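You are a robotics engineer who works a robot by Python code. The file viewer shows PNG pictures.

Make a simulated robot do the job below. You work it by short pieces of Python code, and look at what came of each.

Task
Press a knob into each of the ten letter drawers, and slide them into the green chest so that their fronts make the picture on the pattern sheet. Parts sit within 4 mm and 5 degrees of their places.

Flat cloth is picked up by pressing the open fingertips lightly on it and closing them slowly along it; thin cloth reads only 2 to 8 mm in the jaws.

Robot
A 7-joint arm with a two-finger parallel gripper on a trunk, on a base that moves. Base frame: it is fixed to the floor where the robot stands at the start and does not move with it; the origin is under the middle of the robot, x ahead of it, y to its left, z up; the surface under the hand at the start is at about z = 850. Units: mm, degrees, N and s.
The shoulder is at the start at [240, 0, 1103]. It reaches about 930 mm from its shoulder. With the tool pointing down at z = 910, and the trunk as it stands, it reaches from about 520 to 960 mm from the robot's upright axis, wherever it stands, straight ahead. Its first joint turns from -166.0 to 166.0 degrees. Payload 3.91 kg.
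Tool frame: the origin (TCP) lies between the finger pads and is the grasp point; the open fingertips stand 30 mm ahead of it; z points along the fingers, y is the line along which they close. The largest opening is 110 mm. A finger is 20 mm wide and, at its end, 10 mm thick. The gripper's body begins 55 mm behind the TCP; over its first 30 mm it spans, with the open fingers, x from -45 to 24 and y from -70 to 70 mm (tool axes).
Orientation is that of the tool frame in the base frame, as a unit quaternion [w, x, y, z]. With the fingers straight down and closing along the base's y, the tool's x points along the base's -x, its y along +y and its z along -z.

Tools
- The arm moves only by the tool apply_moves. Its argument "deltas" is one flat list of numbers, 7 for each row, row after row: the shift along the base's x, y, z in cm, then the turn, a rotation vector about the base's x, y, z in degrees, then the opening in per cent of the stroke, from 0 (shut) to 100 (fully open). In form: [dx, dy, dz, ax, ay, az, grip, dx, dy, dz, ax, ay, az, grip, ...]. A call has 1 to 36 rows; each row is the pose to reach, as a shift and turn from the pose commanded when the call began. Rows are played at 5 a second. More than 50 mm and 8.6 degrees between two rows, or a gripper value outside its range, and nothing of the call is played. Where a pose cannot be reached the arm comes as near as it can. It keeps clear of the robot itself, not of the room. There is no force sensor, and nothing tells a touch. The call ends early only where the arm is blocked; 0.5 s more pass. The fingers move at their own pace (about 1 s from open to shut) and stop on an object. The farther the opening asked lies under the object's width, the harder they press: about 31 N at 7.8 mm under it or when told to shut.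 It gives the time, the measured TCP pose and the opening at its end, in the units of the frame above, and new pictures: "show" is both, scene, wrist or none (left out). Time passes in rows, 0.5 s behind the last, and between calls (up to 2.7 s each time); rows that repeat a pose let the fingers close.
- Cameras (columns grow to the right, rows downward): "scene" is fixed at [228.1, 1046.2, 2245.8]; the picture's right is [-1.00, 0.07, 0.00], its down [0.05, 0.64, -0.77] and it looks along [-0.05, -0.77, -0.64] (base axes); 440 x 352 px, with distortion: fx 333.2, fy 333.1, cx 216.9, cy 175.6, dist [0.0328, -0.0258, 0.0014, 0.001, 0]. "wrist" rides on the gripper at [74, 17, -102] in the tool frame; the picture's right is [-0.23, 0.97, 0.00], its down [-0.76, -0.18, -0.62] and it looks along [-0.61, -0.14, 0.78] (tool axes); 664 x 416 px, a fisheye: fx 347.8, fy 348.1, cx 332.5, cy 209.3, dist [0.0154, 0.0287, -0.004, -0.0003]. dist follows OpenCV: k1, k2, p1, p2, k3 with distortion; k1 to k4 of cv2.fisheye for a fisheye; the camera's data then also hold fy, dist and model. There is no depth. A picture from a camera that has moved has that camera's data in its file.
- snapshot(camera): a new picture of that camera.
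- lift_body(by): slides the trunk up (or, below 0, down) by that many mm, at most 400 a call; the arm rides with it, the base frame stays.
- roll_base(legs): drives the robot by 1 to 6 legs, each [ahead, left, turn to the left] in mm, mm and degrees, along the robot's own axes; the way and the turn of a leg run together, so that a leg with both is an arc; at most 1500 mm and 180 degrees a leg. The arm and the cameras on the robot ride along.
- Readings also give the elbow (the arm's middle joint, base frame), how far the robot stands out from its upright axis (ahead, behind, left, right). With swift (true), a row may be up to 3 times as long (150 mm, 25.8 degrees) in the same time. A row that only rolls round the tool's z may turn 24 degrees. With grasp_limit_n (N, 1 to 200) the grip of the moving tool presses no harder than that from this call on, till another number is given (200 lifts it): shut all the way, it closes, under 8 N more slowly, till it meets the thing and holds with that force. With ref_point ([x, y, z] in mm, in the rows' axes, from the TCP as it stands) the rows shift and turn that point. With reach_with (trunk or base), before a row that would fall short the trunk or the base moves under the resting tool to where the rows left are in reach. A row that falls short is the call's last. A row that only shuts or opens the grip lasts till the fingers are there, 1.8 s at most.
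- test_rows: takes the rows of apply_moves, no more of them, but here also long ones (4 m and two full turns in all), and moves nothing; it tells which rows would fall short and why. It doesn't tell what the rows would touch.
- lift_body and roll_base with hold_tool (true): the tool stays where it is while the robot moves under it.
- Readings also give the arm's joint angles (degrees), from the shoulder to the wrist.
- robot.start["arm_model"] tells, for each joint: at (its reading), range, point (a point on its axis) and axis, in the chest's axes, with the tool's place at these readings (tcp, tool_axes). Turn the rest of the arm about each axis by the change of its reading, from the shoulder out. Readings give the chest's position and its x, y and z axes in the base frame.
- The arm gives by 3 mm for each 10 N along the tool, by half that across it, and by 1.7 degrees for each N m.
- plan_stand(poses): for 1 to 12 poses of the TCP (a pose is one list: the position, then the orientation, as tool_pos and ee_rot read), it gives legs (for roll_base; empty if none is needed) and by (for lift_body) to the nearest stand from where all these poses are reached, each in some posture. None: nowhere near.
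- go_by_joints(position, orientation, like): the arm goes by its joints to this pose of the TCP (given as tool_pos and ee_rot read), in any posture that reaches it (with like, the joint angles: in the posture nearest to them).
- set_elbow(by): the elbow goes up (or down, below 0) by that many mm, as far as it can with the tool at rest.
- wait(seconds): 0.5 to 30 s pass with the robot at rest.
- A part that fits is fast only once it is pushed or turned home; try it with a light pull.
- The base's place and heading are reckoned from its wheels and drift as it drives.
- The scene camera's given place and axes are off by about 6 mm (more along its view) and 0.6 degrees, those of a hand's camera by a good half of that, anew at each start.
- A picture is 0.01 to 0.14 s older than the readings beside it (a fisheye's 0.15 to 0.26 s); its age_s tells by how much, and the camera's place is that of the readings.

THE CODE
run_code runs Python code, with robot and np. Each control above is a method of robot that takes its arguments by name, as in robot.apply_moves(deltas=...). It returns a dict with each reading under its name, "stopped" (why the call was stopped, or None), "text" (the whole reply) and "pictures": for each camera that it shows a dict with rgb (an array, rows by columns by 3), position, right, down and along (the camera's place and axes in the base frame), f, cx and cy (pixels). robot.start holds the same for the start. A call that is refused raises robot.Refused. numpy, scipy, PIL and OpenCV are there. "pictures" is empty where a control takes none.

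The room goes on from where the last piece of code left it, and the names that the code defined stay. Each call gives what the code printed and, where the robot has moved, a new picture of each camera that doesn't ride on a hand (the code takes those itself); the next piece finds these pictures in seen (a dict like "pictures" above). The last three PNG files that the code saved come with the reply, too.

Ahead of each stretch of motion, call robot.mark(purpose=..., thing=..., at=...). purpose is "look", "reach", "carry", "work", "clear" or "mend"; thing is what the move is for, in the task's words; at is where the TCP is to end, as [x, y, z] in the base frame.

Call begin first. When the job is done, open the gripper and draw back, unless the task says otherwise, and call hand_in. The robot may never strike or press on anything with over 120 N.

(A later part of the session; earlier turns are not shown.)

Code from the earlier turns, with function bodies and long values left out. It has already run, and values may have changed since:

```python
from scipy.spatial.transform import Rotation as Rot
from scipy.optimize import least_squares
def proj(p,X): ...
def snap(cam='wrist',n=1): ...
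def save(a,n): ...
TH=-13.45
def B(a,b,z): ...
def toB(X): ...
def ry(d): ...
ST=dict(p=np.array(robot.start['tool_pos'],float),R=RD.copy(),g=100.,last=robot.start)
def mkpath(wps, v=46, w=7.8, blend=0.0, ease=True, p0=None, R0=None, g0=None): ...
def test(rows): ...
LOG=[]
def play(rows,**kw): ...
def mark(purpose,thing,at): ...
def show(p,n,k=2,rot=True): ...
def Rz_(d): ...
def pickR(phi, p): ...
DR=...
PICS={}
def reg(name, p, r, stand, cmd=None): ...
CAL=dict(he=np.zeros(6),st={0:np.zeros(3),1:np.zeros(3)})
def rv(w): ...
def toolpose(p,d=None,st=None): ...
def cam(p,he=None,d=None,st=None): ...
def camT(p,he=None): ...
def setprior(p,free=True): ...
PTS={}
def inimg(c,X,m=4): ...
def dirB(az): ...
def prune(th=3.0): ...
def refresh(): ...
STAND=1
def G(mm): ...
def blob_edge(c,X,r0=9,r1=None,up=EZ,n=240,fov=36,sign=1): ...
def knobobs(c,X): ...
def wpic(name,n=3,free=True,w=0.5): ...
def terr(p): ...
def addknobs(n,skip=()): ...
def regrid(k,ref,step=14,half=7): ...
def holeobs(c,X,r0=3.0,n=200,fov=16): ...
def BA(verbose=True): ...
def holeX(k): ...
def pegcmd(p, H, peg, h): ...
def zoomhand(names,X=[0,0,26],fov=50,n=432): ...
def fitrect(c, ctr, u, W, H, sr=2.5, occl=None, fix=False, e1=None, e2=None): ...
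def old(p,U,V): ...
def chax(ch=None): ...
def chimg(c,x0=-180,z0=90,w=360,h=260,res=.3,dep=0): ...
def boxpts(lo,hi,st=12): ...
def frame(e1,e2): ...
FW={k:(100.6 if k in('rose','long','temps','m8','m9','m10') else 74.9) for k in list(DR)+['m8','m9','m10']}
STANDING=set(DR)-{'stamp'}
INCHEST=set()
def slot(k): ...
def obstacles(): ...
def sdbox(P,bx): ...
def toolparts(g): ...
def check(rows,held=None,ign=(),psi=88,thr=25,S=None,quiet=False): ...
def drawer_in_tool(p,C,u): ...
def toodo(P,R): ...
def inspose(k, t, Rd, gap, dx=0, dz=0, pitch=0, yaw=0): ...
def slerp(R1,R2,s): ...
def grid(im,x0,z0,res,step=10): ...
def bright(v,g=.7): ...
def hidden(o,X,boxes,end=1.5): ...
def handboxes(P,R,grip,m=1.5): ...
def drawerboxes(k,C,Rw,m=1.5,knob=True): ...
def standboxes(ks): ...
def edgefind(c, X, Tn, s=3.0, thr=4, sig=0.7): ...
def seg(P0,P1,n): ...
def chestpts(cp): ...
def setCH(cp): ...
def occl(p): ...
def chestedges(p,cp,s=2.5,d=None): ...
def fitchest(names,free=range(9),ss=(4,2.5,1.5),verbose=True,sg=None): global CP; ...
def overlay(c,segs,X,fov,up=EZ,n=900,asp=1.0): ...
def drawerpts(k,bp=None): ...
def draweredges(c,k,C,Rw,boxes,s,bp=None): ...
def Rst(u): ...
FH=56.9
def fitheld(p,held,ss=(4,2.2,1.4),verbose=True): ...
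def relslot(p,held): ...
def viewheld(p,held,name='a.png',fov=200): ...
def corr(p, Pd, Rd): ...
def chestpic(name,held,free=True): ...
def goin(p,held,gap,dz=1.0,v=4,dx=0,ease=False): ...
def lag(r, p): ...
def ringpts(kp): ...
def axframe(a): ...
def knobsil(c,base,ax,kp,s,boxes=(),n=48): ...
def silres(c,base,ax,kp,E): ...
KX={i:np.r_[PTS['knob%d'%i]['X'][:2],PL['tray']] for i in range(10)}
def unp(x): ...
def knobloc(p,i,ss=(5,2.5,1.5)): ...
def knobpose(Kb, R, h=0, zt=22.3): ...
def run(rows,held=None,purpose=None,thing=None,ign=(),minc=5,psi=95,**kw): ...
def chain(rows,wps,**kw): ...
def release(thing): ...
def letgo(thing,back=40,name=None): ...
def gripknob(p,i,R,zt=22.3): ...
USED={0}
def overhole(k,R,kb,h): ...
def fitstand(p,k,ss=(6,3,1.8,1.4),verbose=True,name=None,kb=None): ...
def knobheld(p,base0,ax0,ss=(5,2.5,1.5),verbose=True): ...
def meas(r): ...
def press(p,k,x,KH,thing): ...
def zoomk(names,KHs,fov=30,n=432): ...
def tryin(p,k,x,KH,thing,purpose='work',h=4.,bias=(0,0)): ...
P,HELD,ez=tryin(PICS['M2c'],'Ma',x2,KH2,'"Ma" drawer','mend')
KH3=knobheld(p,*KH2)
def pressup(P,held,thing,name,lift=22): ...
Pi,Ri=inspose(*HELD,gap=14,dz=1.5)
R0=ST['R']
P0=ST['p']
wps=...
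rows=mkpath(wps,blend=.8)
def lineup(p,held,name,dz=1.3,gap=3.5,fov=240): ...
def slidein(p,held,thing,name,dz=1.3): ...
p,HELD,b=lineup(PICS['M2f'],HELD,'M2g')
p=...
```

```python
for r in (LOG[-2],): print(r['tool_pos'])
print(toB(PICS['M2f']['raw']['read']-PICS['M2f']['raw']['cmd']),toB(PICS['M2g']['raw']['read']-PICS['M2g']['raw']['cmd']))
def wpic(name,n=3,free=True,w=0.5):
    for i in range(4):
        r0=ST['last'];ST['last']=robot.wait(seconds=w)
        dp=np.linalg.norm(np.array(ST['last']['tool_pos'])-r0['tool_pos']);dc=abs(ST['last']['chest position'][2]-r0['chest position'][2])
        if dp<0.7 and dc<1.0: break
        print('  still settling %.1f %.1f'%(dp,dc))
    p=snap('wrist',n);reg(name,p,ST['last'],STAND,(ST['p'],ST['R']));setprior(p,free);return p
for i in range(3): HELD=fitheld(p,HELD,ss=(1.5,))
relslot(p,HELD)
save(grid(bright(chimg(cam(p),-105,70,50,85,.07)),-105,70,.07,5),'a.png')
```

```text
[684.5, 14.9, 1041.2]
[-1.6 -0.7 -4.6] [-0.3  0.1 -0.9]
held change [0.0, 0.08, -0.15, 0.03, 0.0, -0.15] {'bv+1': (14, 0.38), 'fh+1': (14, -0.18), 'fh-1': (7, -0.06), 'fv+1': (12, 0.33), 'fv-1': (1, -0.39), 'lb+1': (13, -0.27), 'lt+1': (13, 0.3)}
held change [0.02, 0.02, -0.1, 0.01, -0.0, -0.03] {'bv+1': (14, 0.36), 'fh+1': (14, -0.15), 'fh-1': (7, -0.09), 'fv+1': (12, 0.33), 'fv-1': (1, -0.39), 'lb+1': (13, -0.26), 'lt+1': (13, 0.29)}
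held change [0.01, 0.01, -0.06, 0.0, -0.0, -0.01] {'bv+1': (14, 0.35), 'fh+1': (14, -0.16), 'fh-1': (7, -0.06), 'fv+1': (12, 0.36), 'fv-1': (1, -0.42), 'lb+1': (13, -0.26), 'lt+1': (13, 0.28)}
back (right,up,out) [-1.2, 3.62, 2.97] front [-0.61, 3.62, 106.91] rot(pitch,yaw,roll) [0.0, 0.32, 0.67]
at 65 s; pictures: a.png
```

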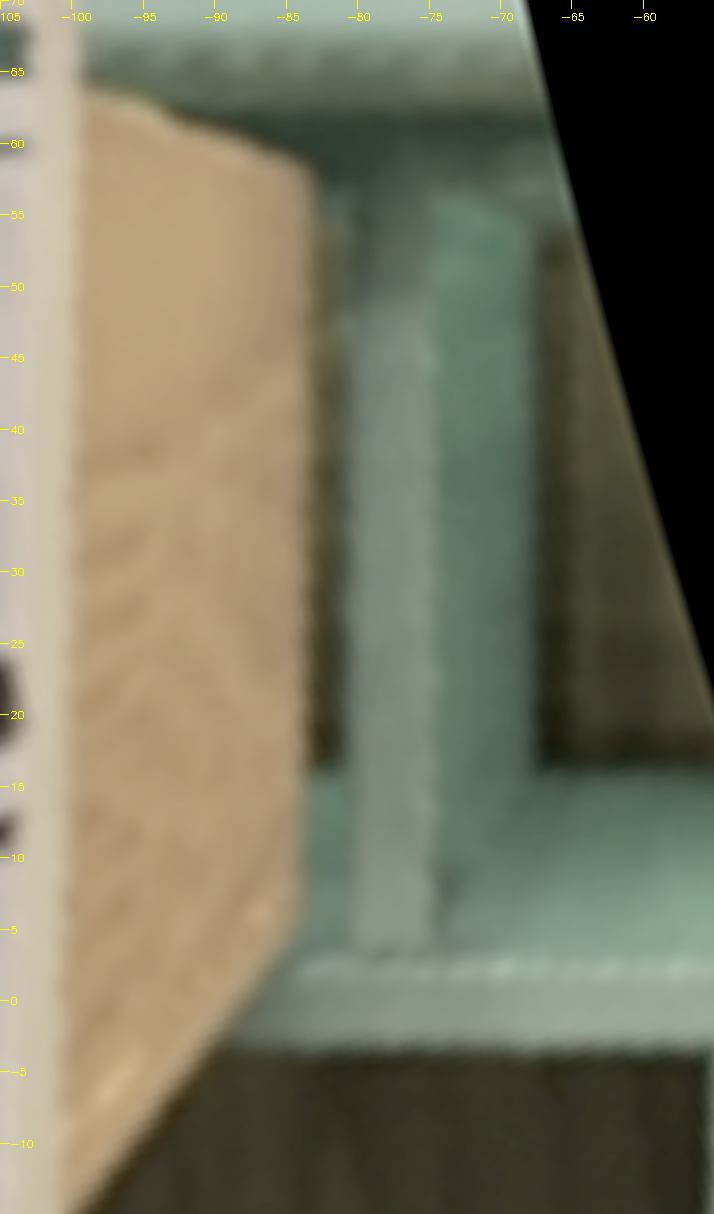

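```python
p,HELD,b=lineup(p,HELD,'M2h',dz=1.0,gap=2)
if abs(b[0])<.8 and abs(b[1]-1.0)<1.2:
    p,f=slidein(p,HELD,'"Ma" drawer','M2i',dz=1.0);show(p,'b.png',rot=False)
```

```text
t 65.5 tcpB [ 676.3  173.3 1042.3] err [-0.1 -0.5 -0.9] rot err [-0.2  0.1  0.2] grip 16.3 q [9.2, 85.6, -105.2, 114.2, -6.4, -109.8, -15.0] elbB [ 539.4 -157.7 1122.9] chest z 1159.8  
chest [811.22, 53.57, 1010.0, -1.39, 103.81, 59.95, 6.08, 6.35, 60.0]
  M2h 83 mad 0.16 [-0.56, -0.35, -0.54, -0.07, 0.06, -0.02]
held change [0.64, -0.11, -0.23, 0.01, -0.31, 0.52] {'bv+1': (14, 0.28), 'fh+1': (15, -0.03), 'fh-1': (7, -0.11), 'fv+1': (10, 0.94), 'fv-1': (1, -0.82), 'lb+1': (13, -0.3), 'lt+1': (13, 0.29)}
back (right,up,out) [0.25, 1.72, 2.87] front [0.82, 1.86, 106.81] rot(pitch,yaw,roll) [-0.08, 0.31, -0.64]
t 66.9 tcpB [ 686.8  174.4 1042.1] err [ 0.5 -0.1 -0.1] rot err [ 0.   0.1 -0.2] grip 16.3 q [8.9, 85.6, -105.2, 112.2, -6.3, -108.6, -15.3] elbB [ 540.1 -158.7 1122.5] chest z 1159.8  
lag [-0.3  0.7 -0.5]
t 68.8 tcpB [ 774.2  172.2 1041.8] err [-3.4 -0.2  0.6] rot err [ 0.1  0.  -0.2] grip 16.3 q [9.7, 86.1, -104.1, 99.1, -5.7, -94.7, -14.9] elbB [ 539.1 -166.5 1124.9] chest z 1158.5  
lag [-0.2  1.4  3.3]
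chest [811.22, 53.57, 1010.0, -1.39, 103.81, 59.95, 6.08, 6.35, 60.0]
  M2i 73 mad 0.16 [-1.21, -0.73, -0.28, -0.12, 0.05, -0.02]
back (right,up,out) [0.59, 1.02, -93.82] front [0.04, 0.92, 10.12] rot(pitch,yaw,roll) [0.05, -0.3, -0.14]
at 69 s; pictures: scene, a.png, b.png
```

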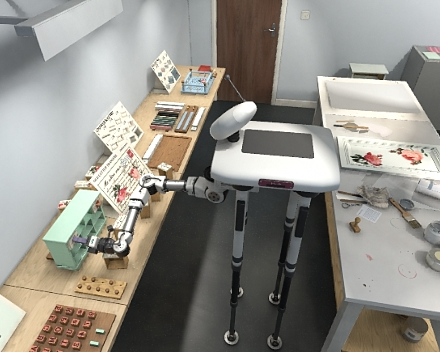

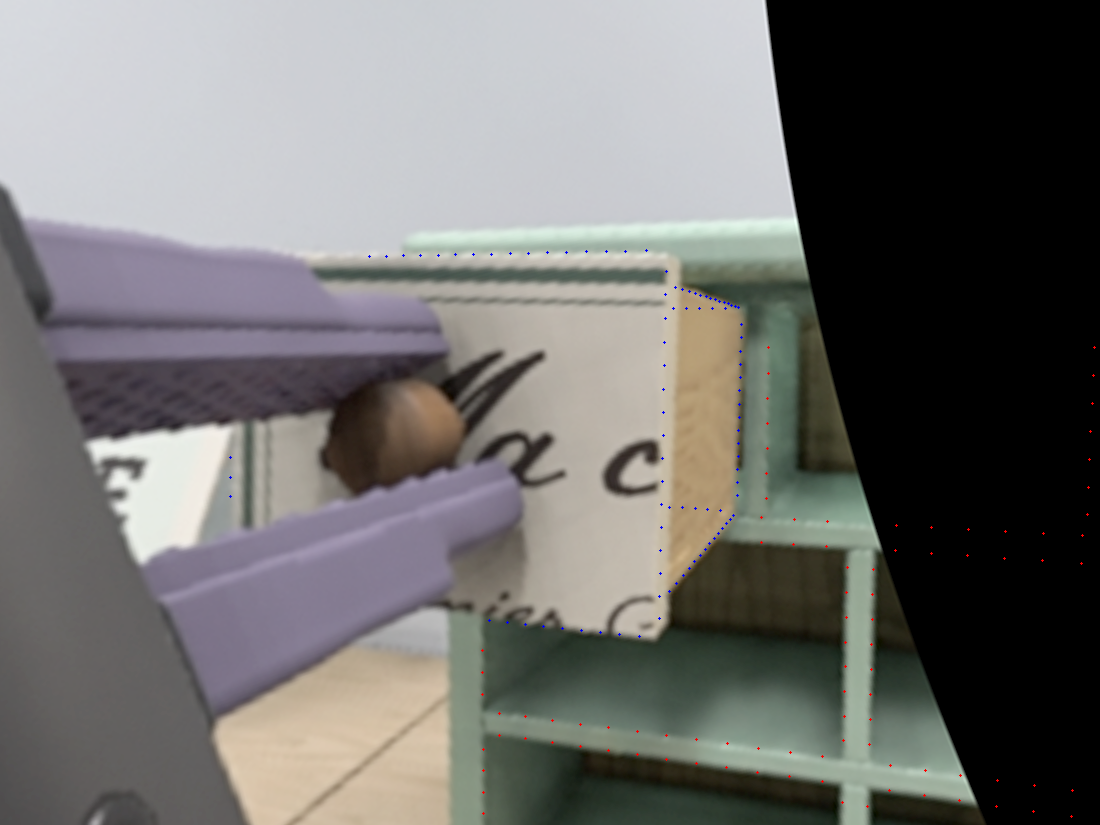

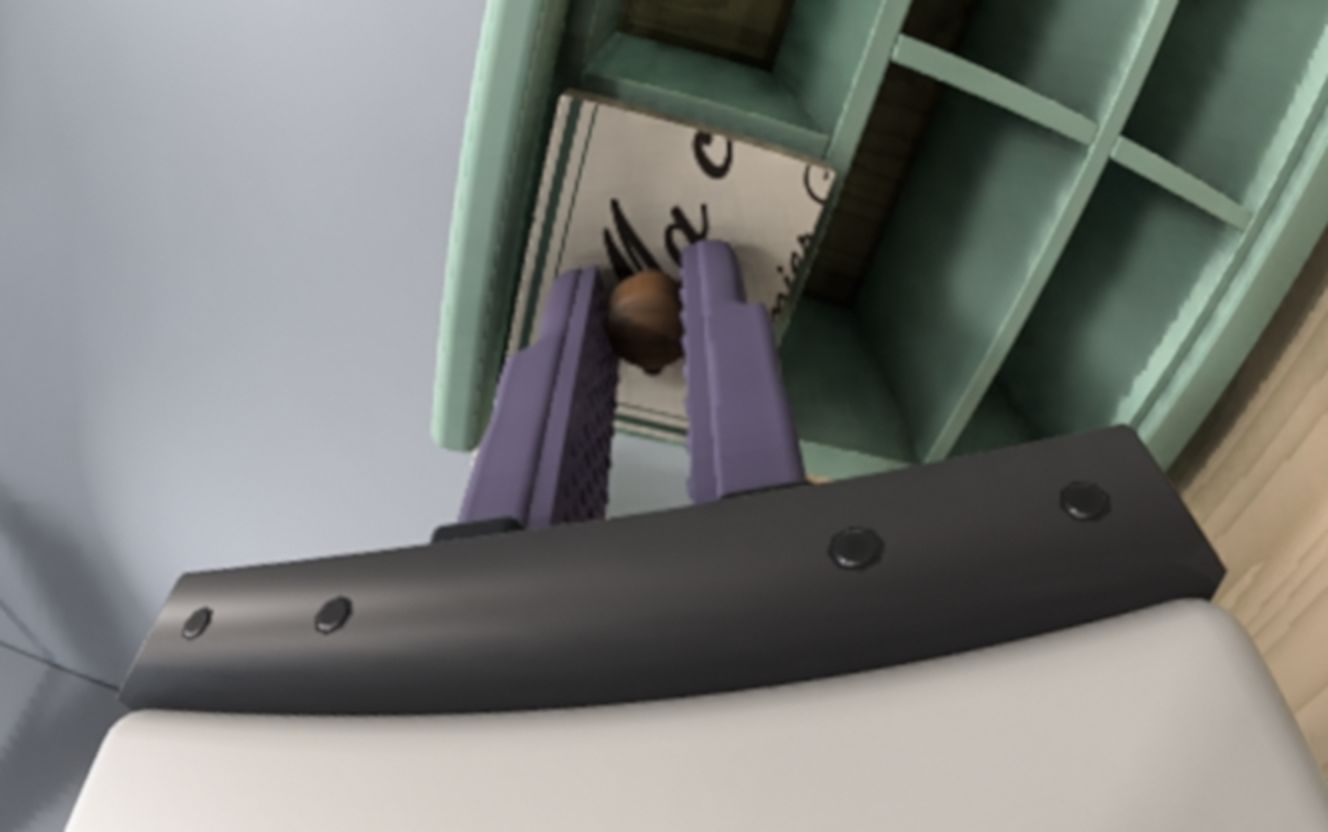

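```python
def fitheld(p,held,ss=(4,2.2,1.4),verbose=True,orig=None):
    k,t0,R0=HELD0 if orig is None else orig;ct=camT(p);hb=handboxes(np.zeros(3),np.eye(3),p['grip']);piv=t0+R0@[0,0,12];P,_,lab=drawerpts(k)
    def pose(x): R=rv(x[3:]);return piv+R@(t0-piv)+x[:3],R@R0
    x=np.r_[0,0,0,np.degrees(Rot.from_matrix(held[2]@R0.T).as_rotvec())];x[:3]=held[1]-pose(x)[0]
    o=(ct['position']-t0)@R0;dw={'fv+1':0<o[0]-FW[k]/2<45,'fv-1':0<-o[0]-FW[k]/2<45,'fh+1':0<o[1]-FH/2<25}
    for s in ss:
        t,R=pose(x);idx,uv,nn,w=draweredges(ct,k,t,R,hb,s);w=w*np.array([.3 if dw.get(l) else 1 for l in lab[idx]])
        def f(y,parts=False):
            t,R=pose(y);e=np.sum((proj(ct,t+P[idx]@R.T)-uv)*nn,1)
            return e if parts else np.r_[np.sign(e)*np.sqrt(np.log1p((e*w/(.35*s))**2)),y/[.3,.15,.15,.7,2,.7]]
        x=least_squares(f,x).x
    if verbose:
        e=f(x,True);L=lab[idx];print('held change',x.round(2).tolist(),{str(l):(int((L==l).sum()),round(float(np.median(e[L==l])),2)) for l in np.unique(L)})
    return (k,*pose(x))
INCHEST.add('Ma');HELD=None
p=letgo('"Ma" drawer',name='M2j');save(grid(bright(chimg(cam(p),-180,85,190,160,.2)),-180,85,.2),'b.png')
for k,n in(('here','WB'),('post','WB'),('temps','M2e'),('long','S1a'),('rose','K2a')):
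    x=fitstand(PICS[n],k)
    if k in('here','post','temps'): DR[k]=(x[0],x[1],x[3])
for i in(5,6,7): KX[i]=knobloc(PICS['K2a'],i)[0]
R0=ST['R'];P0=ST['p'];Rk=pickR(262,0);Pk,_=knobpose(KX[7],Rk,36)
rows=mkpath([(B(700,215,1060),slerp(R0,Rk,.35),G(36)),(B(700,285,1020),slerp(R0,Rk,.85),G(36)),(Pk+B(-2,-2,40),Rk,G(36)),(Pk,Rk,G(36),35)],blend=.8)
check(rows);test(rows);
```

```text
t 71.1 tcpB [ 737.4  173.6 1041.8] err [-0.1  0.3  0.6] rot err [ 0.   0.1 -0.2] grip 34.5 q [9.7, 87.1, -104.5, 105.3, -4.8, -100.6, -14.8] elbB [ 542.2 -163.4 1125.8] chest z 1153.5  
chest [811.22, 53.57, 1010.0, -1.39, 103.81, 59.95, 6.08, 6.35, 60.0]
  M2j 81 mad 0.17 [-1.6, -0.41, -0.13, -0.14, 0.09, -0.0]
here [594.63, -350.59, 953.53, 196.92] {'bt': (15, -0.05), 'bv+1': (14, 0.29), 'fh+1': (24, 0.07), 'fh-1': (21, -0.14), 'fv+1': (16, -0.14), 'fv-1': (16, -0.06), 'lb+1': (14, -0.08), 'lt-1': (1, -1.77)}
post [581.61, -534.19, 953.58, 66.98] {'bt': (20, 0.44), 'bv-1': (14, -0.2), 'fh+1': (24, -0.84), 'fh-1': (22, 0.11), 'fv+1': (16, -0.04), 'fv-1': (16, 0.08), 'lb-1': (14, -0.07), 'lt+1': (11, 0.36)}
temps [617.03, -223.7, 953.36, 18.14] {'bt': (4, -0.34), 'bv-1': (4, 0.42), 'fh+1': (10, -1.2), 'fh-1': (5, 0.43), 'fv-1': (16, 0.05), 'lb-1': (14, -0.14), 'lt+1': (1, 1.33)}
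long [681.35, -43.14, 953.66, -1.05] {'fh-1': (18, 0.12), 'fv+1': (14, -0.08), 'fv-1': (1, 0.41), 'lb-1': (4, 0.24)}
rose [637.11, 149.12, 953.3, 104.19] {'bt': (12, -0.09), 'bv+1': (7, 0.01), 'fh-1': (4, 0.59), 'fv+1': (8, 0.04), 'lb+1': (10, -0.06)}
15 rows; near: {('body', 'rose'): (14, 0), ('fingers', 'tray'): (21, 14)} 
 q min [ -17.   84. -101.   46.   -6. -106.  -19.] max [ 10.  96. -88. 105.  92. -88.  -8.]
every row is in reach
at 72 s; pictures: scene, b.png
```

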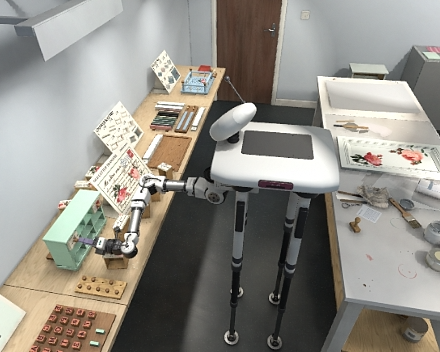

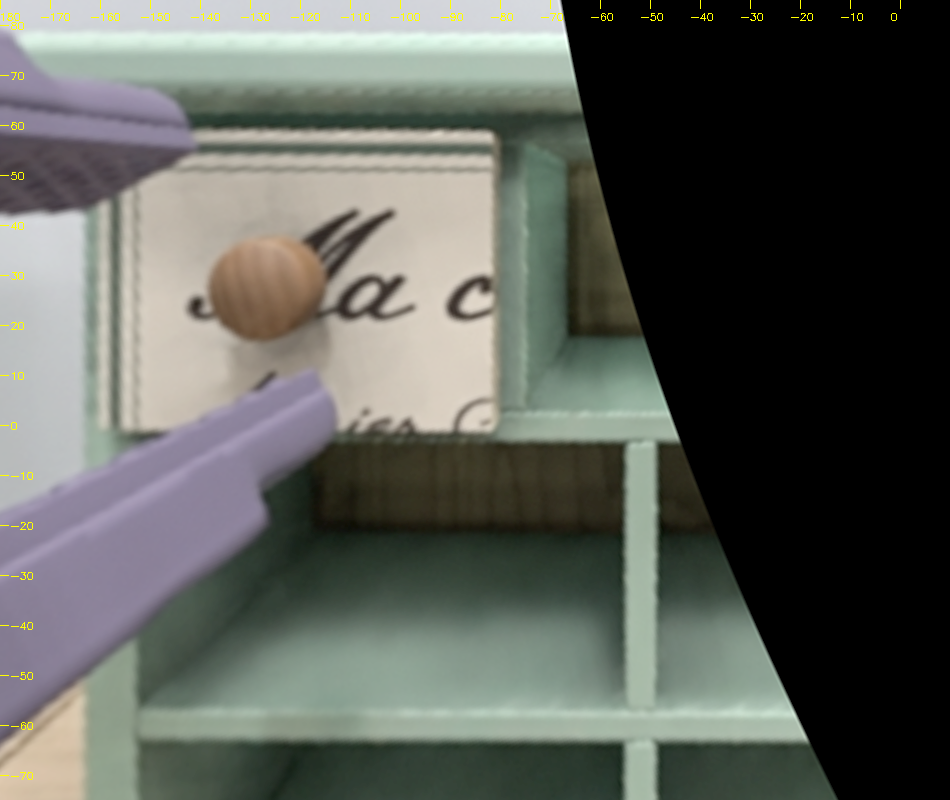

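```python
run(rows,None,'reach','knob')
p=wpic('K3a')
for i in set(range(10))-USED:
    if inimg(cam(p),[KX[i]],25):
        X,e=knobloc(p,i)
        if X is not None: print(i,toB(X),toB(X-KX[i]),round(e,2))
kb,ax=gripknob(p,7,Rk)
R1=pickR(DR['here'][2],0);Ph,_=overhole('here',R1,kb,26);P0=ST['p']
rows=mkpath([(P0+[0,0,22],None,0,18),(P0+B(-15,-15,110),slerp(Rk,R1,.08),0),(P0+B(-60,-110,150),slerp(Rk,R1,.25),0),(Ph+B(5,90,35),slerp(Rk,R1,.95),0),(Ph+B(0,10,14),R1,0,35),(Ph,R1,0,15)],blend=.6)
run(rows,None,'carry','knob for the "hère am" drawer',ign=[('fingers','tray')])
p=wpic('H3a');KH=knobheld(p,kb,ax);x=fitstand(p,'here',name='a.png',kb=KH);show(p,'b.png',rot=False)
```

```text
15 rows; near: {('body', 'rose'): (14, 0)} 
 q min [ -17.   78.  -97.   46.  -12. -108.  -24.] max [ 11.  92. -83. 105.  85. -91. -11.]
t 75.1 tcpB [712.  301.8 935. ] err [-0.4  0.   0.6] rot err [0.  0.2 0. ] grip 35.1 q [-18.8, 78.7, -65.2, 45.7, 64.4, -99.1, -21.7] elbB [ 508.2    9.2 1099.1] chest z 1154.9  
1 [577.2 305.3 864.1] [0.1 0.3 0. ] 0.15
3 [622.2 304.1 864.1] [0.5 0.2 0. ] 0.15
5 [667.1 303.1 864.1] [-0.5  0.2  0. ] 0.06
6 [711.  260.1 864.1] [-0.4  0.2  0. ] 0.1
7 [712.1 301.9 864.1] [-0.3  0.2  0. ] 0.08
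8 [756.1 258.9 864.1] [ 1.9 -0.9  0. ] 0.14
9 [757.  300.8 864.1] [2.7 0.3 0. ] 0.1
t 77.3 tcpB [712.6 300.5 898.3] err [-0.3 -0.3  0.4] rot err [ 0. -0. -0.] grip 16.7 q [-18.7, 75.7, -65.7, 45.3, 62.7, -96.3, -22.3] elbB [ 504.6    3.4 1081.3] chest z 1154.7  
knob base in tool [-0.97, 0.34, 34.25] grip 16.7
21 rows; near: {} 
 q min [ -17.   84.  -87.   45.   84. -101.  -20.] max [ 82.  94. -76. 116.  99. -88.  27.]
t 82.0 tcpB [ 594.3 -351.1 1013.6] err [ 0.5  0.1 -0.2] rot err [-0.1 -0.1  0.3] grip 16.3 q [82.7, 92.2, -82.0, 110.7, 94.9, -96.6, 11.6] elbB [ 264.  -492.  1174.9] chest z 1155.5  
knob in hand [-1.52, -0.11, 33.78] x [0.69, -0.45, 0.68, 0.47] 22 mad 0.26
here [596.52, -352.17, 953.44, 196.89] {'bt': (20, -0.6), 'fh+1': (24, 0.01), 'fv+1': (15, 0.11), 'fv-1': (9, -0.76), 'lt+1': (12, -0.13), 'lt-1': (12, 0.61)}
at 82 s; pictures: scene, a.png, b.png
```

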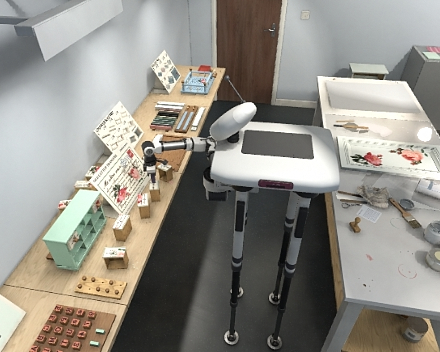

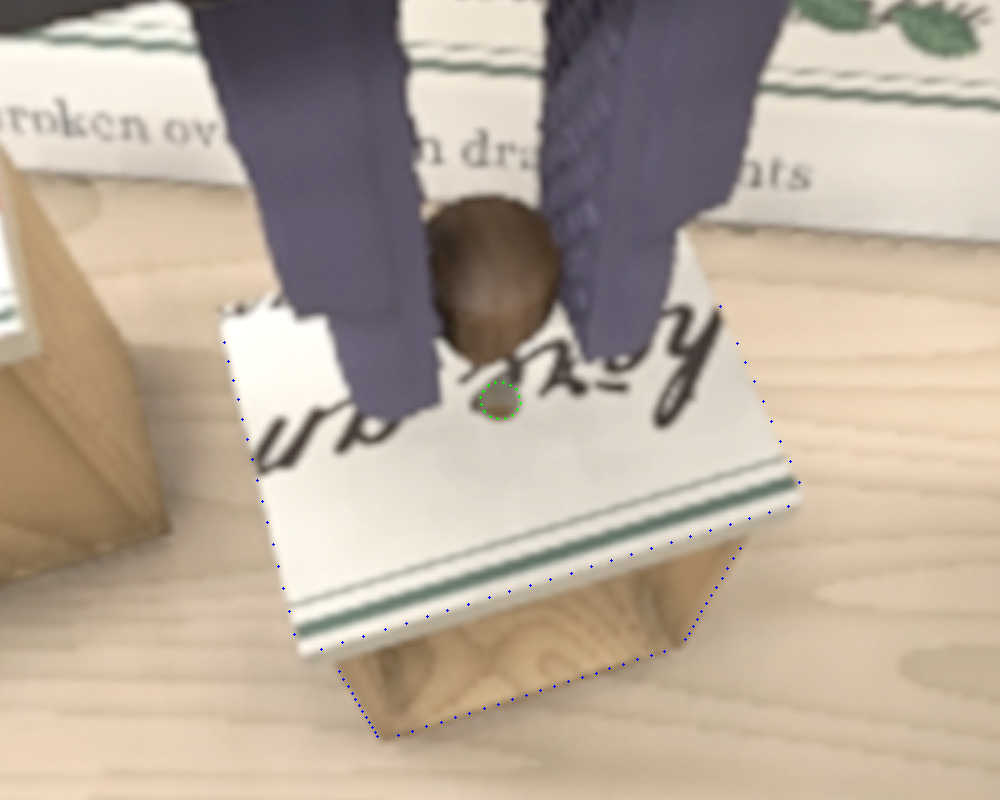

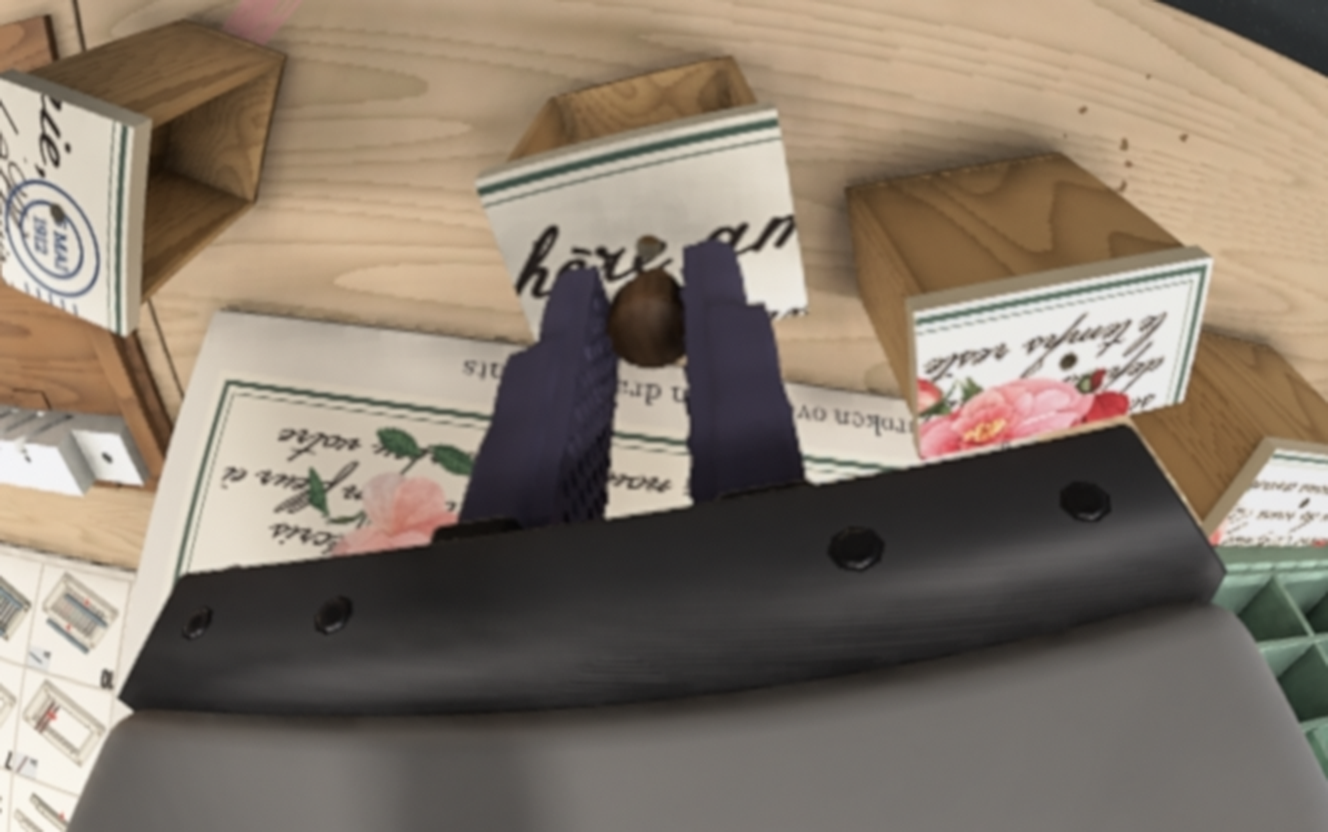

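```python
def nearhole(p,k,x,KH,name,h=11.5):
    kb,ax=KH;P_,R_=toolpose(p);d=B(*x[:3])-(P_+R_@kb);print('hole - knob',toB(d));assert np.hypot(*d[:2])<10
    DR[k]=(x[0],x[1],x[3]);P=ST['p']+Rz_(CAL['st'][STAND][2]).T@d
    play(mkpath([(P+[0,0,h+6],None,0,9),(P+[0,0,h],None,0,4)],ease=False))
    q=wpic(name);KH=knobheld(q,*KH0);x=fitstand(q,k,ss=(3,1.8,1.4),kb=KH,name='a.png');return q,x,KH
KH0=(kb,ax)
p,x,KH=nearhole(PICS['H3a'],'here',x,KH,'H3b')
P,HELD,ez=tryin(p,'here',x,KH,'"hère am" drawer')
if ez<1.6:
    HELD0=HELD;p,HELD=pressup(P,HELD,'"hère am" drawer','H3c');show(p,'b.png',rot=False)
```

```text
hole - knob [  1.2  -1.8 -26.1]
t 83.3 tcpB [ 594.6 -353.5  999.2] err [-0.4 -0.5  0. ] rot err [-0.1 -0.   0.3] grip 16.3 q [82.9, 90.9, -83.3, 110.6, 93.2, -95.8, 11.1] elbB [ 262.6 -491.9 1167.6] chest z 1155.5  
knob in hand [-1.34, -0.32, 33.66] x [0.47, -0.65, 0.48, 0.59] 20 mad 0.33
here [596.93, -351.26, 953.49, 196.8] {'bt': (20, -0.65), 'fh+1': (24, -0.02), 'fv+1': (16, 0.07), 'fv-1': (7, -0.58), 'lt+1': (12, -0.17), 'lt-1': (12, 0.67)}
hole - knob [0.55, 1.14, -12.39]
t 84.9 tcpB [ 595.6 -353.7  990.9] err [ 0.1 -1.8  0.1] rot err [-0.1 -0.   0.3] grip 16.3 q [82.8, 90.3, -84.2, 110.7, 92.3, -95.3, 11.1] elbB [ 261.2 -492.  1158.3] chest z 1155.5  
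held up by -0.3
t 85.8 tcpB [ 594.3 -350.4  987.2] err [-1.2  1.5  5.9] rot err [-0.2 -0.5  0.2] grip 16.3 q [83.0, 90.1, -85.2, 111.0, 91.6, -94.2, 11.2] elbB [ 260.3 -490.4 1160.7] chest z 1158.5  
pressed, held up by 5.7 seat height 0.2
t 87.0 tcpB [ 595.4 -352.3 1009. ] err [-0.2 -0.4  0.2] rot err [ 0.  -0.2  0.3] grip 16.3 q [82.7, 91.5, -82.7, 110.4, 94.0, -96.3, 11.1] elbB [ 261.8 -491.5 1171. ] chest z 1158.4  
held change [-0.09, 0.01, -0.01, -0.41, 0.38, 0.05] {'bt': (19, -0.52), 'fh+1': (24, -0.05), 'fh-1': (1, -0.19), 'fv+1': (16, 0.11), 'fv-1': (6, -0.28), 'lt+1': (13, -0.21), 'lt-1': (13, 0.42)}
at 88 s; pictures: scene, a.png, b.png
```

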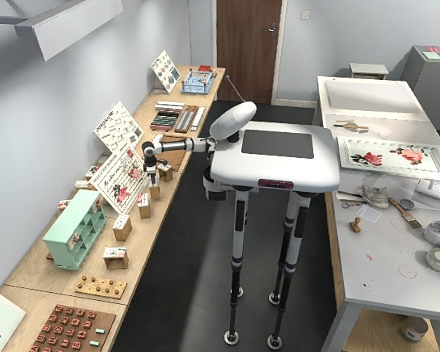

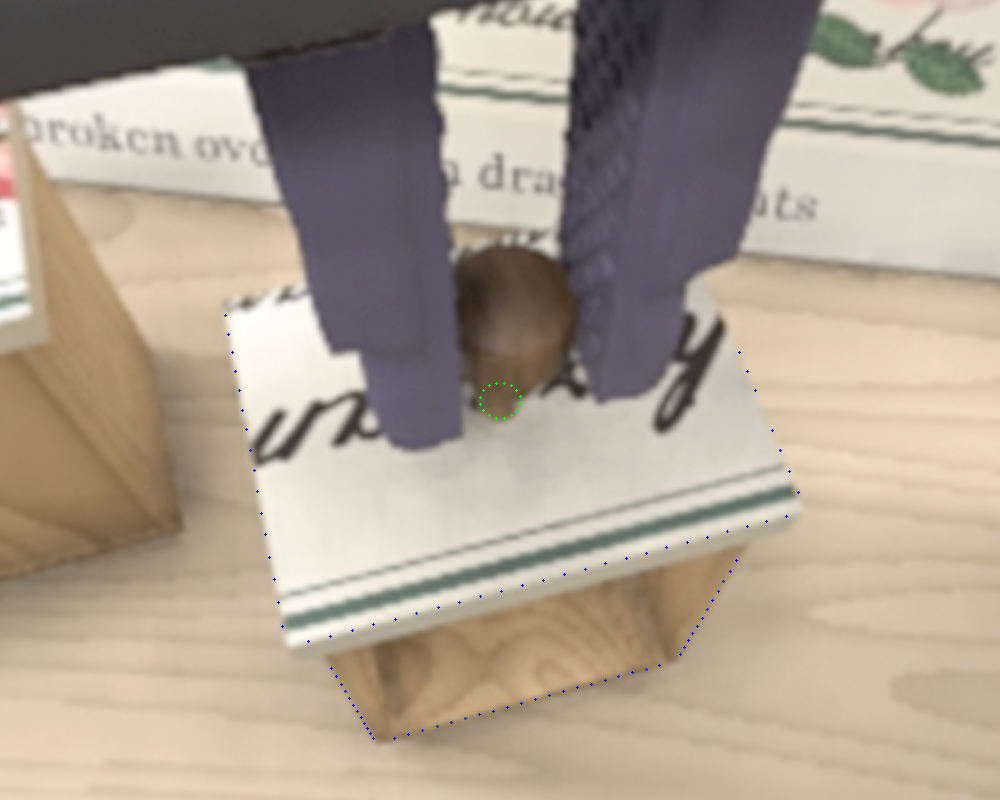

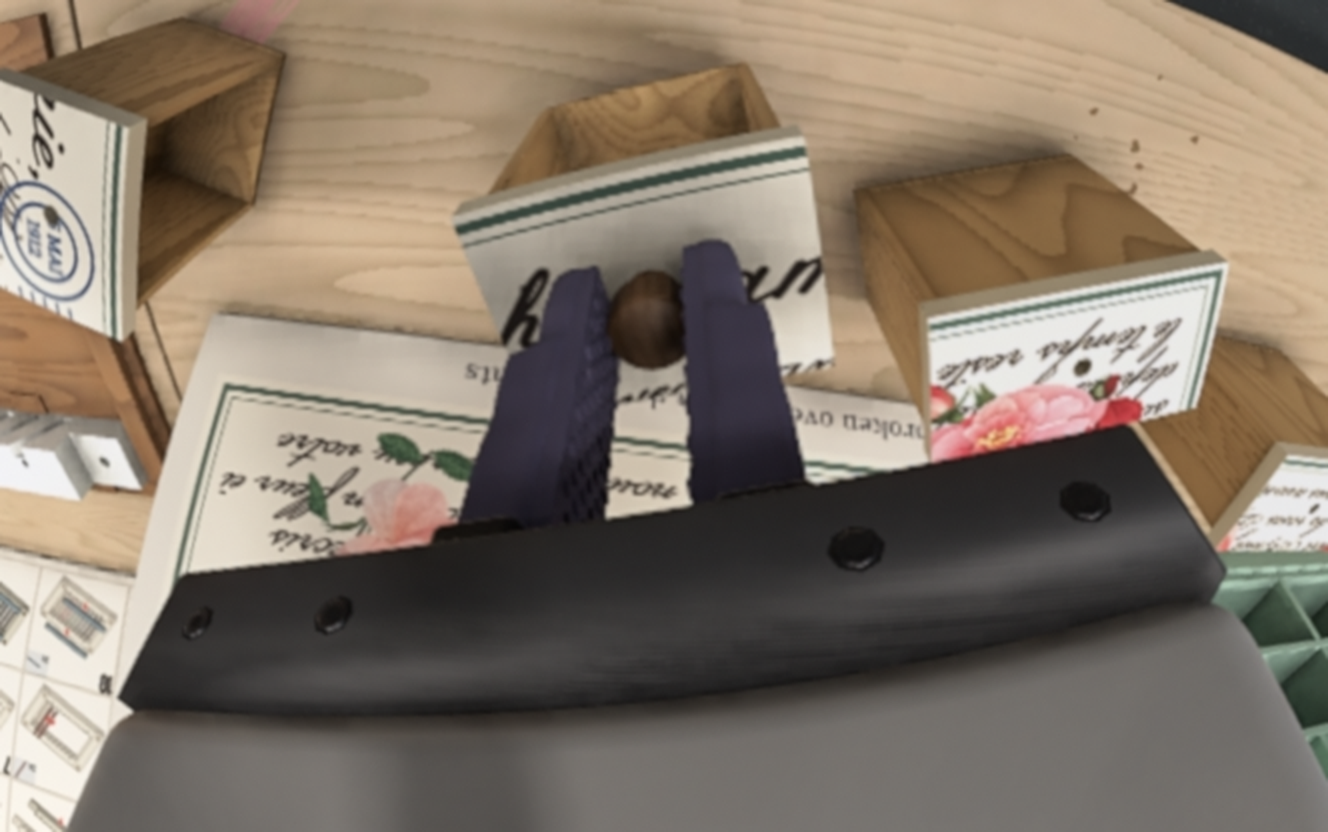

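```python
def drot(yaw,pitch): return Rz_(TH+yaw)@ry(-pitch)@np.array([[0,1,0],[-1,0,0],[0,0,1.]])
def dwp(held,a,b,z,yaw,pitch,v=46):
    k,t,Rd=held;R=drot(yaw,pitch)@Rd.T;P,R=toodo(B(a,b,z)-R@t,R);return (P,R,0,v)   # a,b,z: middle of the front
def sagged(held,f=1.):
    # expected droop about the closing line once level
    k,t,Rd=held;axis=Rd[:,0];y=np.array([0,1.,0]);w=-(y*(axis@y)*1.8+(axis-y*(axis@y))*.3)*f*(1.3 if FW[k]>90 else 1);piv=t+Rd@[0,0,12];R=rv(w)
    return (k,piv+R@(t-piv),R@Rd)
for k in('post','temps'):
    x=fitstand(PICS['H3a'],k);DR[k]=(x[0],x[1],x[3])
HS=sagged(HELD);Pi,Ri=inspose(*HS,gap=14,dz=1.);a,b,u=DR['here']
wps=[dwp(HELD,a-5,b+3,1075,u+10,0),dwp(HELD,600,-250,1092,250,0),dwp(HELD,620,-120,1095,305,12),dwp(HELD,655,10,1085,345,50),(Pi+B(-8,-10,10),slerp(drot(345,50)@HELD[2].T,Ri,.88),0),(Pi,Ri,0,25)]
rows=mkpath(wps,blend=1.)
run(rows,HELD,'carry','"hère am" drawer',psi=95)
p=chestpic('H3d',HS);HELD=fitheld(p,HS);b,f=relslot(p,HELD);viewheld(p,HELD,'a.png',260)
```

```text
post [582.85, -537.78, 953.29, 66.46] {'bt': (20, 0.01), 'bv-1': (12, -0.04), 'fh+1': (24, 0.05), 'fv+1': (15, -0.07), 'fv-1': (13, 0.01), 'lb-1': (8, -1.23), 'lt+1': (14, 0.51)}
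temps [620.34, -221.89, 953.32, 18.43] {'bb': (20, -0.03), 'bv+1': (12, 0.03), 'fh-1': (24, -0.05), 'fv+1': (9, 0.64), 'fv-1': (12, -0.01), 'lb-1': (14, 0.06), 'lt+1': (13, 0.11)}
29 rows; near: {('held', 'chest'): (7, 28)} 
 q min [  25.   78. -105.  108.  -19. -115.  -87.] max [ 82.  98. -68. 134. 105. -99.  11.]
t 93.9 tcpB [ 659.1   95.7 1041. ] err [-1.5  0.1 -0.9] rot err [ 0.2  0.1 -0.2] grip 16.3 q [12.1, 108.5, -122.4, 127.2, 9.0, -108.6, -51.8] elbB [ 527.9 -180.9 1255.4] chest z 1157.3  
chest [811.22, 53.57, 1010.0, -1.39, 103.81, 59.95, 6.08, 6.35, 60.0]
  H3d 102 mad 0.13 [-1.16, -1.14, -0.18, -0.09, 0.08, -0.06]
held change [-0.45, 0.17, -0.1, -0.36, -0.0, -0.18] {'bt': (20, -0.12), 'fh+1': (24, -0.07), 'fh-1': (1, 0.36), 'fv+1': (15, -0.03), 'fv-1': (6, -0.18), 'lt+1': (13, -0.42), 'lt-1': (13, 0.62)}
back (right,up,out) [1.97, 1.72, 15.35] front [1.66, -0.53, 119.26] rot(pitch,yaw,roll) [1.24, -0.17, 0.22]
at 94 s; pictures: scene, a.png
```

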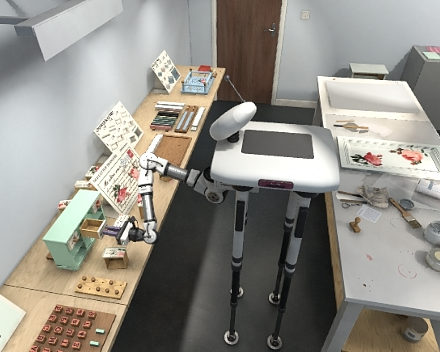

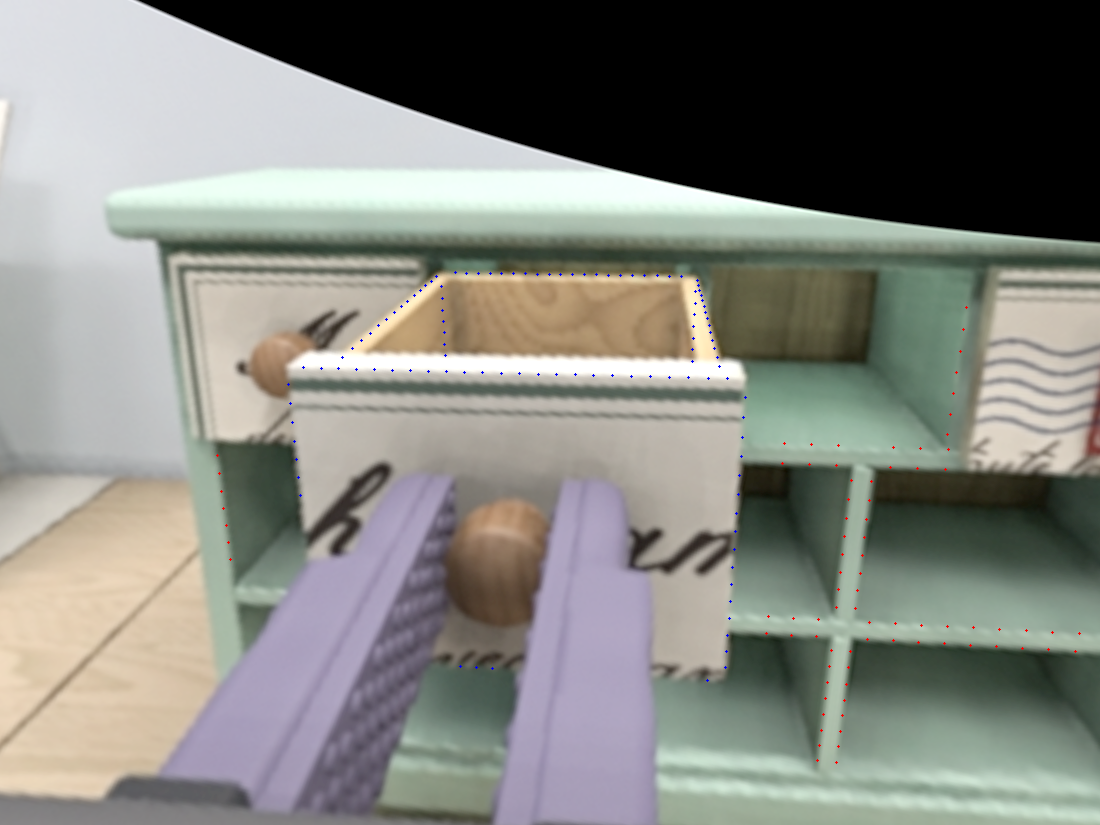

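```python
def insert(p,held,thing,tag,dz=1.0):
    mark('carry',thing+' into its opening',inspose(*held,gap=3)[0])
    for i,g in enumerate((4,2.5,1.5)):
        p,held,b=lineup(p,held,tag+'l%d'%i,dz=dz,gap=g)
        if abs(b[0])<.9 and abs(b[1]-dz)<1.4: break
    else: raise RuntimeError('not lined up')
    globals()['HELD']=held
    q,f=slidein(p,held,thing,tag+'in',dz=dz);show(q,'b.png',rot=False);return q,held,f
p,HELD,f=insert(p,HELD,'"hère am" drawer','H3')
```

```text
t 95.6 tcpB [ 672.2   95.9 1045.5] err [ 0.3 -1.   1.3] rot err [0.1 0.  0. ] grip 16.3 q [13.2, 109.2, -121.3, 126.1, 9.8, -105.3, -52.5] elbB [ 521.5 -187.7 1258.2] chest z 1157.3  
chest [811.22, 53.57, 1010.0, -1.39, 103.81, 59.95, 6.08, 6.35, 60.0]
  H3l0 100 mad 0.15 [-1.45, -0.85, -0.62, -0.07, 0.1, -0.06]
held change [-0.47, 0.15, -0.11, -0.38, 0.06, -0.2] {'bt': (20, -0.54), 'fh+1': (24, -0.08), 'fv+1': (16, -0.1), 'fv-1': (6, -0.16), 'lt+1': (13, -0.12), 'lt-1': (13, 0.59)}
back (right,up,out) [-0.52, 2.91, 3.49] front [-0.07, 2.7, 107.43] rot(pitch,yaw,roll) [0.11, 0.24, 0.09]
t 96.6 tcpB [ 674.5   96.3 1043.3] err [ 1.5 -0.6  0.8] rot err [-0.1 -0.   0.3] grip 16.3 q [13.1, 108.9, -121.6, 125.8, 9.6, -105.3, -52.4] elbB [ 524.3 -187.1 1256.2] chest z 1157.3  
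chest [811.22, 53.57, 1010.0, -1.39, 103.81, 59.95, 6.08, 6.35, 60.0]
  H3l1 102 mad 0.14 [-1.82, -0.83, 0.24, -0.14, 0.11, -0.06]
held change [-0.44, 0.1, -0.14, -0.5, -0.27, -0.26] {'bt': (20, -0.1), 'fh+1': (24, -0.04), 'fv+1': (16, -0.04), 'fv-1': (6, 0.02), 'lt+1': (13, -0.16), 'lt-1': (12, 1.11)}
back (right,up,out) [-0.65, -0.05, 2.45] front [-0.49, 0.36, 106.39] rot(pitch,yaw,roll) [-0.22, 0.09, 0.21]
t 98.1 tcpB [ 683.1   96.1 1044.1] err [ 0.7 -0.2  1.1] rot err [-0.3  0.2  0.3] grip 16.3 q [13.5, 109.1, -121.5, 124.6, 9.4, -103.5, -52.7] elbB [ 523.6 -186.6 1257.9] chest z 1157.3  
lag [-0.4  0.6  0.9]
t 99.9 tcpB [ 770.3   94.4 1041.8] err [-3.4  0.3 -0.2] rot err [-0.1  0.1  0. ] grip 16.3 q [15.6, 105.4, -120.9, 110.7, 5.2, -90.4, -56.3] elbB [ 530.5 -202.6 1237. ] chest z 1160.3  
lag [-0.8 -0.7  4.9]
chest [811.22, 53.57, 1010.0, -1.39, 103.81, 59.95, 6.08, 6.35, 60.0]
  H3in 48 mad 0.20 [-0.97, -0.82, -0.04, -0.02, 0.02, -0.02]
back (right,up,out) [-0.0, -0.69, -95.13] front [-0.12, -0.54, 8.82] rot(pitch,yaw,roll) [-0.08, -0.07, 0.03]
at 100 s; pictures: scene, a.png, b.png
```

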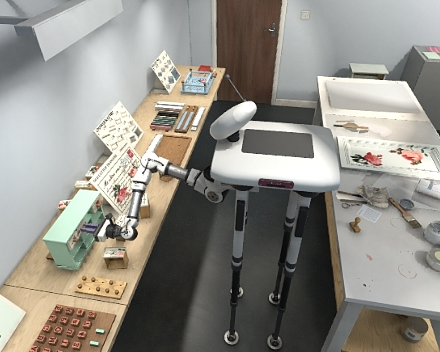

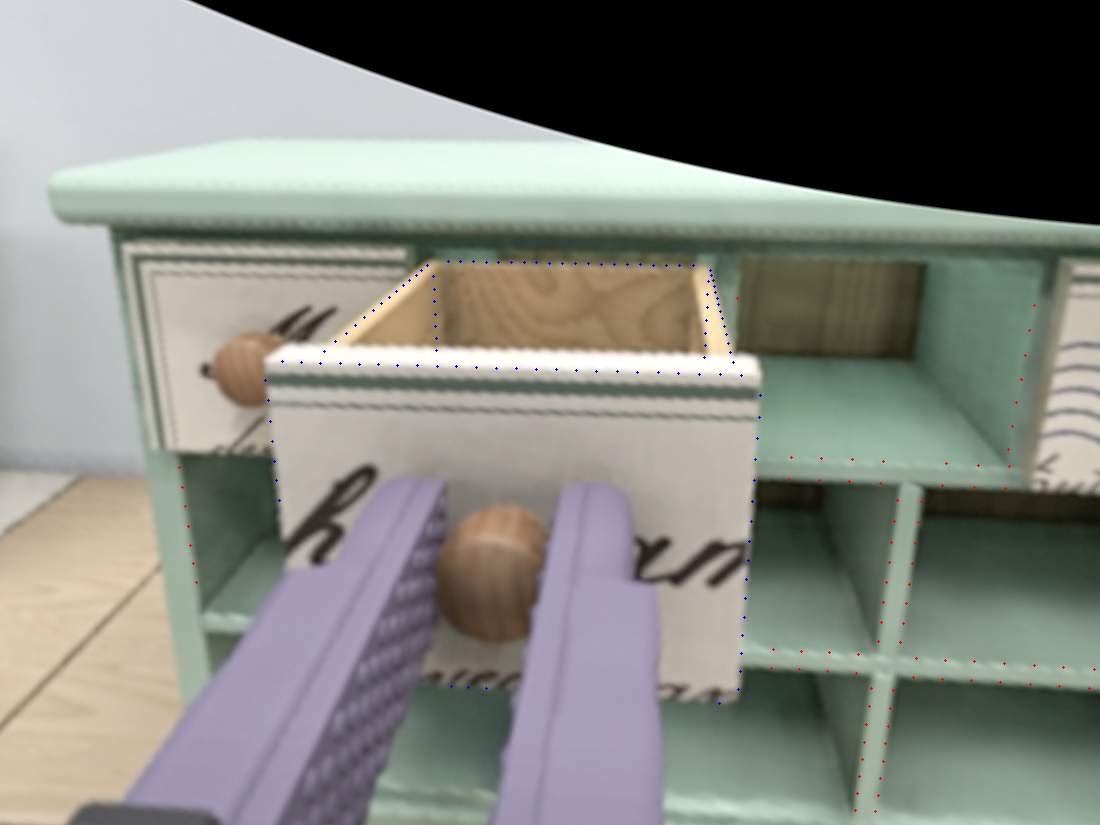

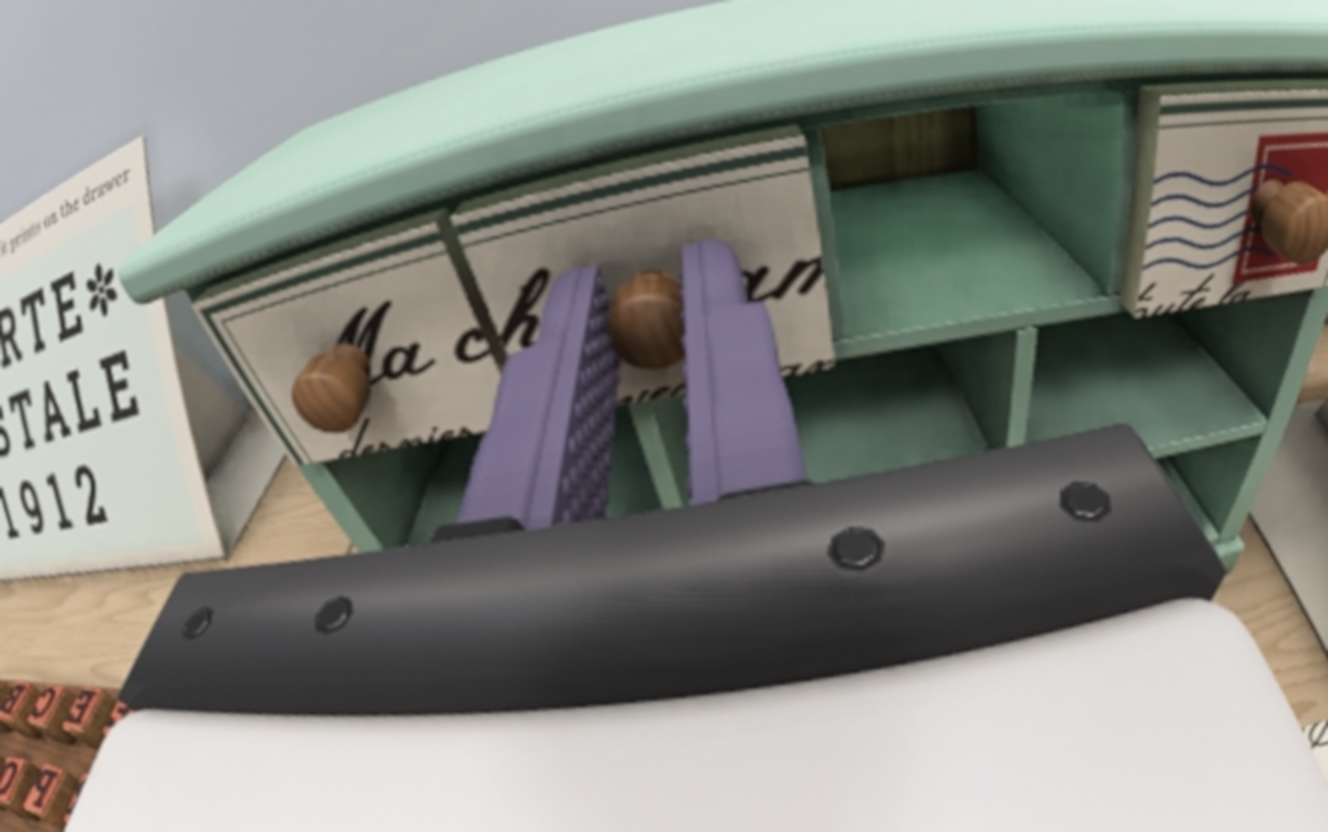

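```python
def slidein(p,held,thing,name,dz=1.3):
    mark('work','slide the '+thing+' into the chest',inspose(*held,gap=-96)[0])
    r=play(goin(p,held,-7,dz=dz,v=3.6));l=lag(r,p);print('lag',l)
    if l[2]>4: raise RuntimeError('caught at the opening')
    rows=goin(p,held,-90,dz=.2,v=20,ease=True)
    Pc,Rc=corr(p,*inspose(*held,gap=-97.5,dz=0));rows=chain(rows,[(Pc,Rc,0,4.5)],ease=False)
    r=play(rows);print('lag',lag(r,p))
    q=chestpic(name,held,free=False);b,f=relslot(q,held);return q,f
for i in(1,3,5,6,8,9): KX[i]=knobloc(PICS['K3a'],i)[0]
INCHEST.add('here');HELD=None
letgo('"hère am" drawer')
R0=ST['R'];P0=ST['p'];Rk=pickR(DR['post'][2]-100,0);Pk,_=knobpose(KX[5],Rk,36)
rows=mkpath([(B(690,160,1065),slerp(R0,Rk,.3),G(36)),(B(665,275,1040),slerp(R0,Rk,.85),G(36)),(Pk+B(-2,-2,45),Rk,G(36)),(Pk,Rk,G(36),35)],blend=.8)
run(rows,None,'reach','knob')
p=wpic('K4a');kb,ax=gripknob(p,5,Rk);KH0=(kb,ax)
Ph,_=overhole('post',Rk,kb,24);P0=ST['p']
rows=mkpath([(P0+[0,0,22],None,0,18),(P0+B(-12,-15,110),None,0),(P0+B(-50,-110,150),None,0),(Ph+B(5,90,35),None,0),(Ph+B(0,10,14),None,0,35),(Ph,None,0,15)],blend=.6)
run(rows,None,'carry','knob for the postmark drawer',ign=[('fingers','tray')])
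p=wpic('P4a');KH=knobheld(p,kb,ax);x=fitstand(p,'post',name='a.png',kb=KH);show(p,'b.png',rot=False)
```

```text
t 102.3 tcpB [ 731.2   94.8 1041.2] err [-2.5 -0.3 -0.8] rot err [-0.1  0.1  0. ] grip 33.2 q [15.6, 106.0, -120.5, 117.0, 5.9, -96.5, -55.8] elbB [ 525.8 -201.2 1242.3] chest z 1159.5  
15 rows; near: {} 
 q min [ -12.   78. -100.   61.  -14. -108.  -86.] max [ 25.  93. -81. 117.  85. -91. -70.]
t 105.8 tcpB [669.4 303.2 932.9] err [ 2.3  0.2 -1.5] rot err [-0.2 -0.2 -0. ] grip 35.3 q [-12.3, 83.8, -80.9, 60.2, 79.9, -94.8, -74.6] elbB [ 526.3  -27.2 1116.2] chest z 1148.0  
  still settling 0.7 0.0
t 108.5 tcpB [665.2 301.9 898.9] err [-0.4 -1.1 -0.3] rot err [-0.3 -0.3 -0.1] grip 16.2 q [-12.2, 80.8, -81.7, 60.3, 77.8, -92.6, -74.5] elbB [ 519.9  -28.4 1094.6] chest z 1148.0  
knob base in tool [0.53, -1.26, 34.77] grip 16.2
25 rows; near: {} 
 q min [ -12.   84.  -87.   61.   84. -101. -147.] max [ 89.  94. -75. 118. 100. -89. -63.]
t 113.9 tcpB [ 579.5 -537.5 1011. ] err [-2.2  1.  -1.3] rot err [-0.3 -0.1 -0.1] grip 16.4 q [88.8, 91.5, -81.1, 87.6, 91.2, -98.9, -147.2] elbB [ 223.7 -500.2 1159.8] chest z 1144.6  
knob in hand [1.45, 0.01, 34.62] x [-0.7, 1.27, 1.02, 0.15] 24 mad 0.18
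post [584.26, -536.45, 953.56, 61.58] {'bb': (1, -1.23), 'bv+1': (10, 0.51), 'fh+1': (10, -0.22), 'fh-1': (10, -0.01), 'fv+1': (12, 0.14), 'lt+1': (11, 0.09)}
at 114 s; pictures: scene, a.png, b.png
```

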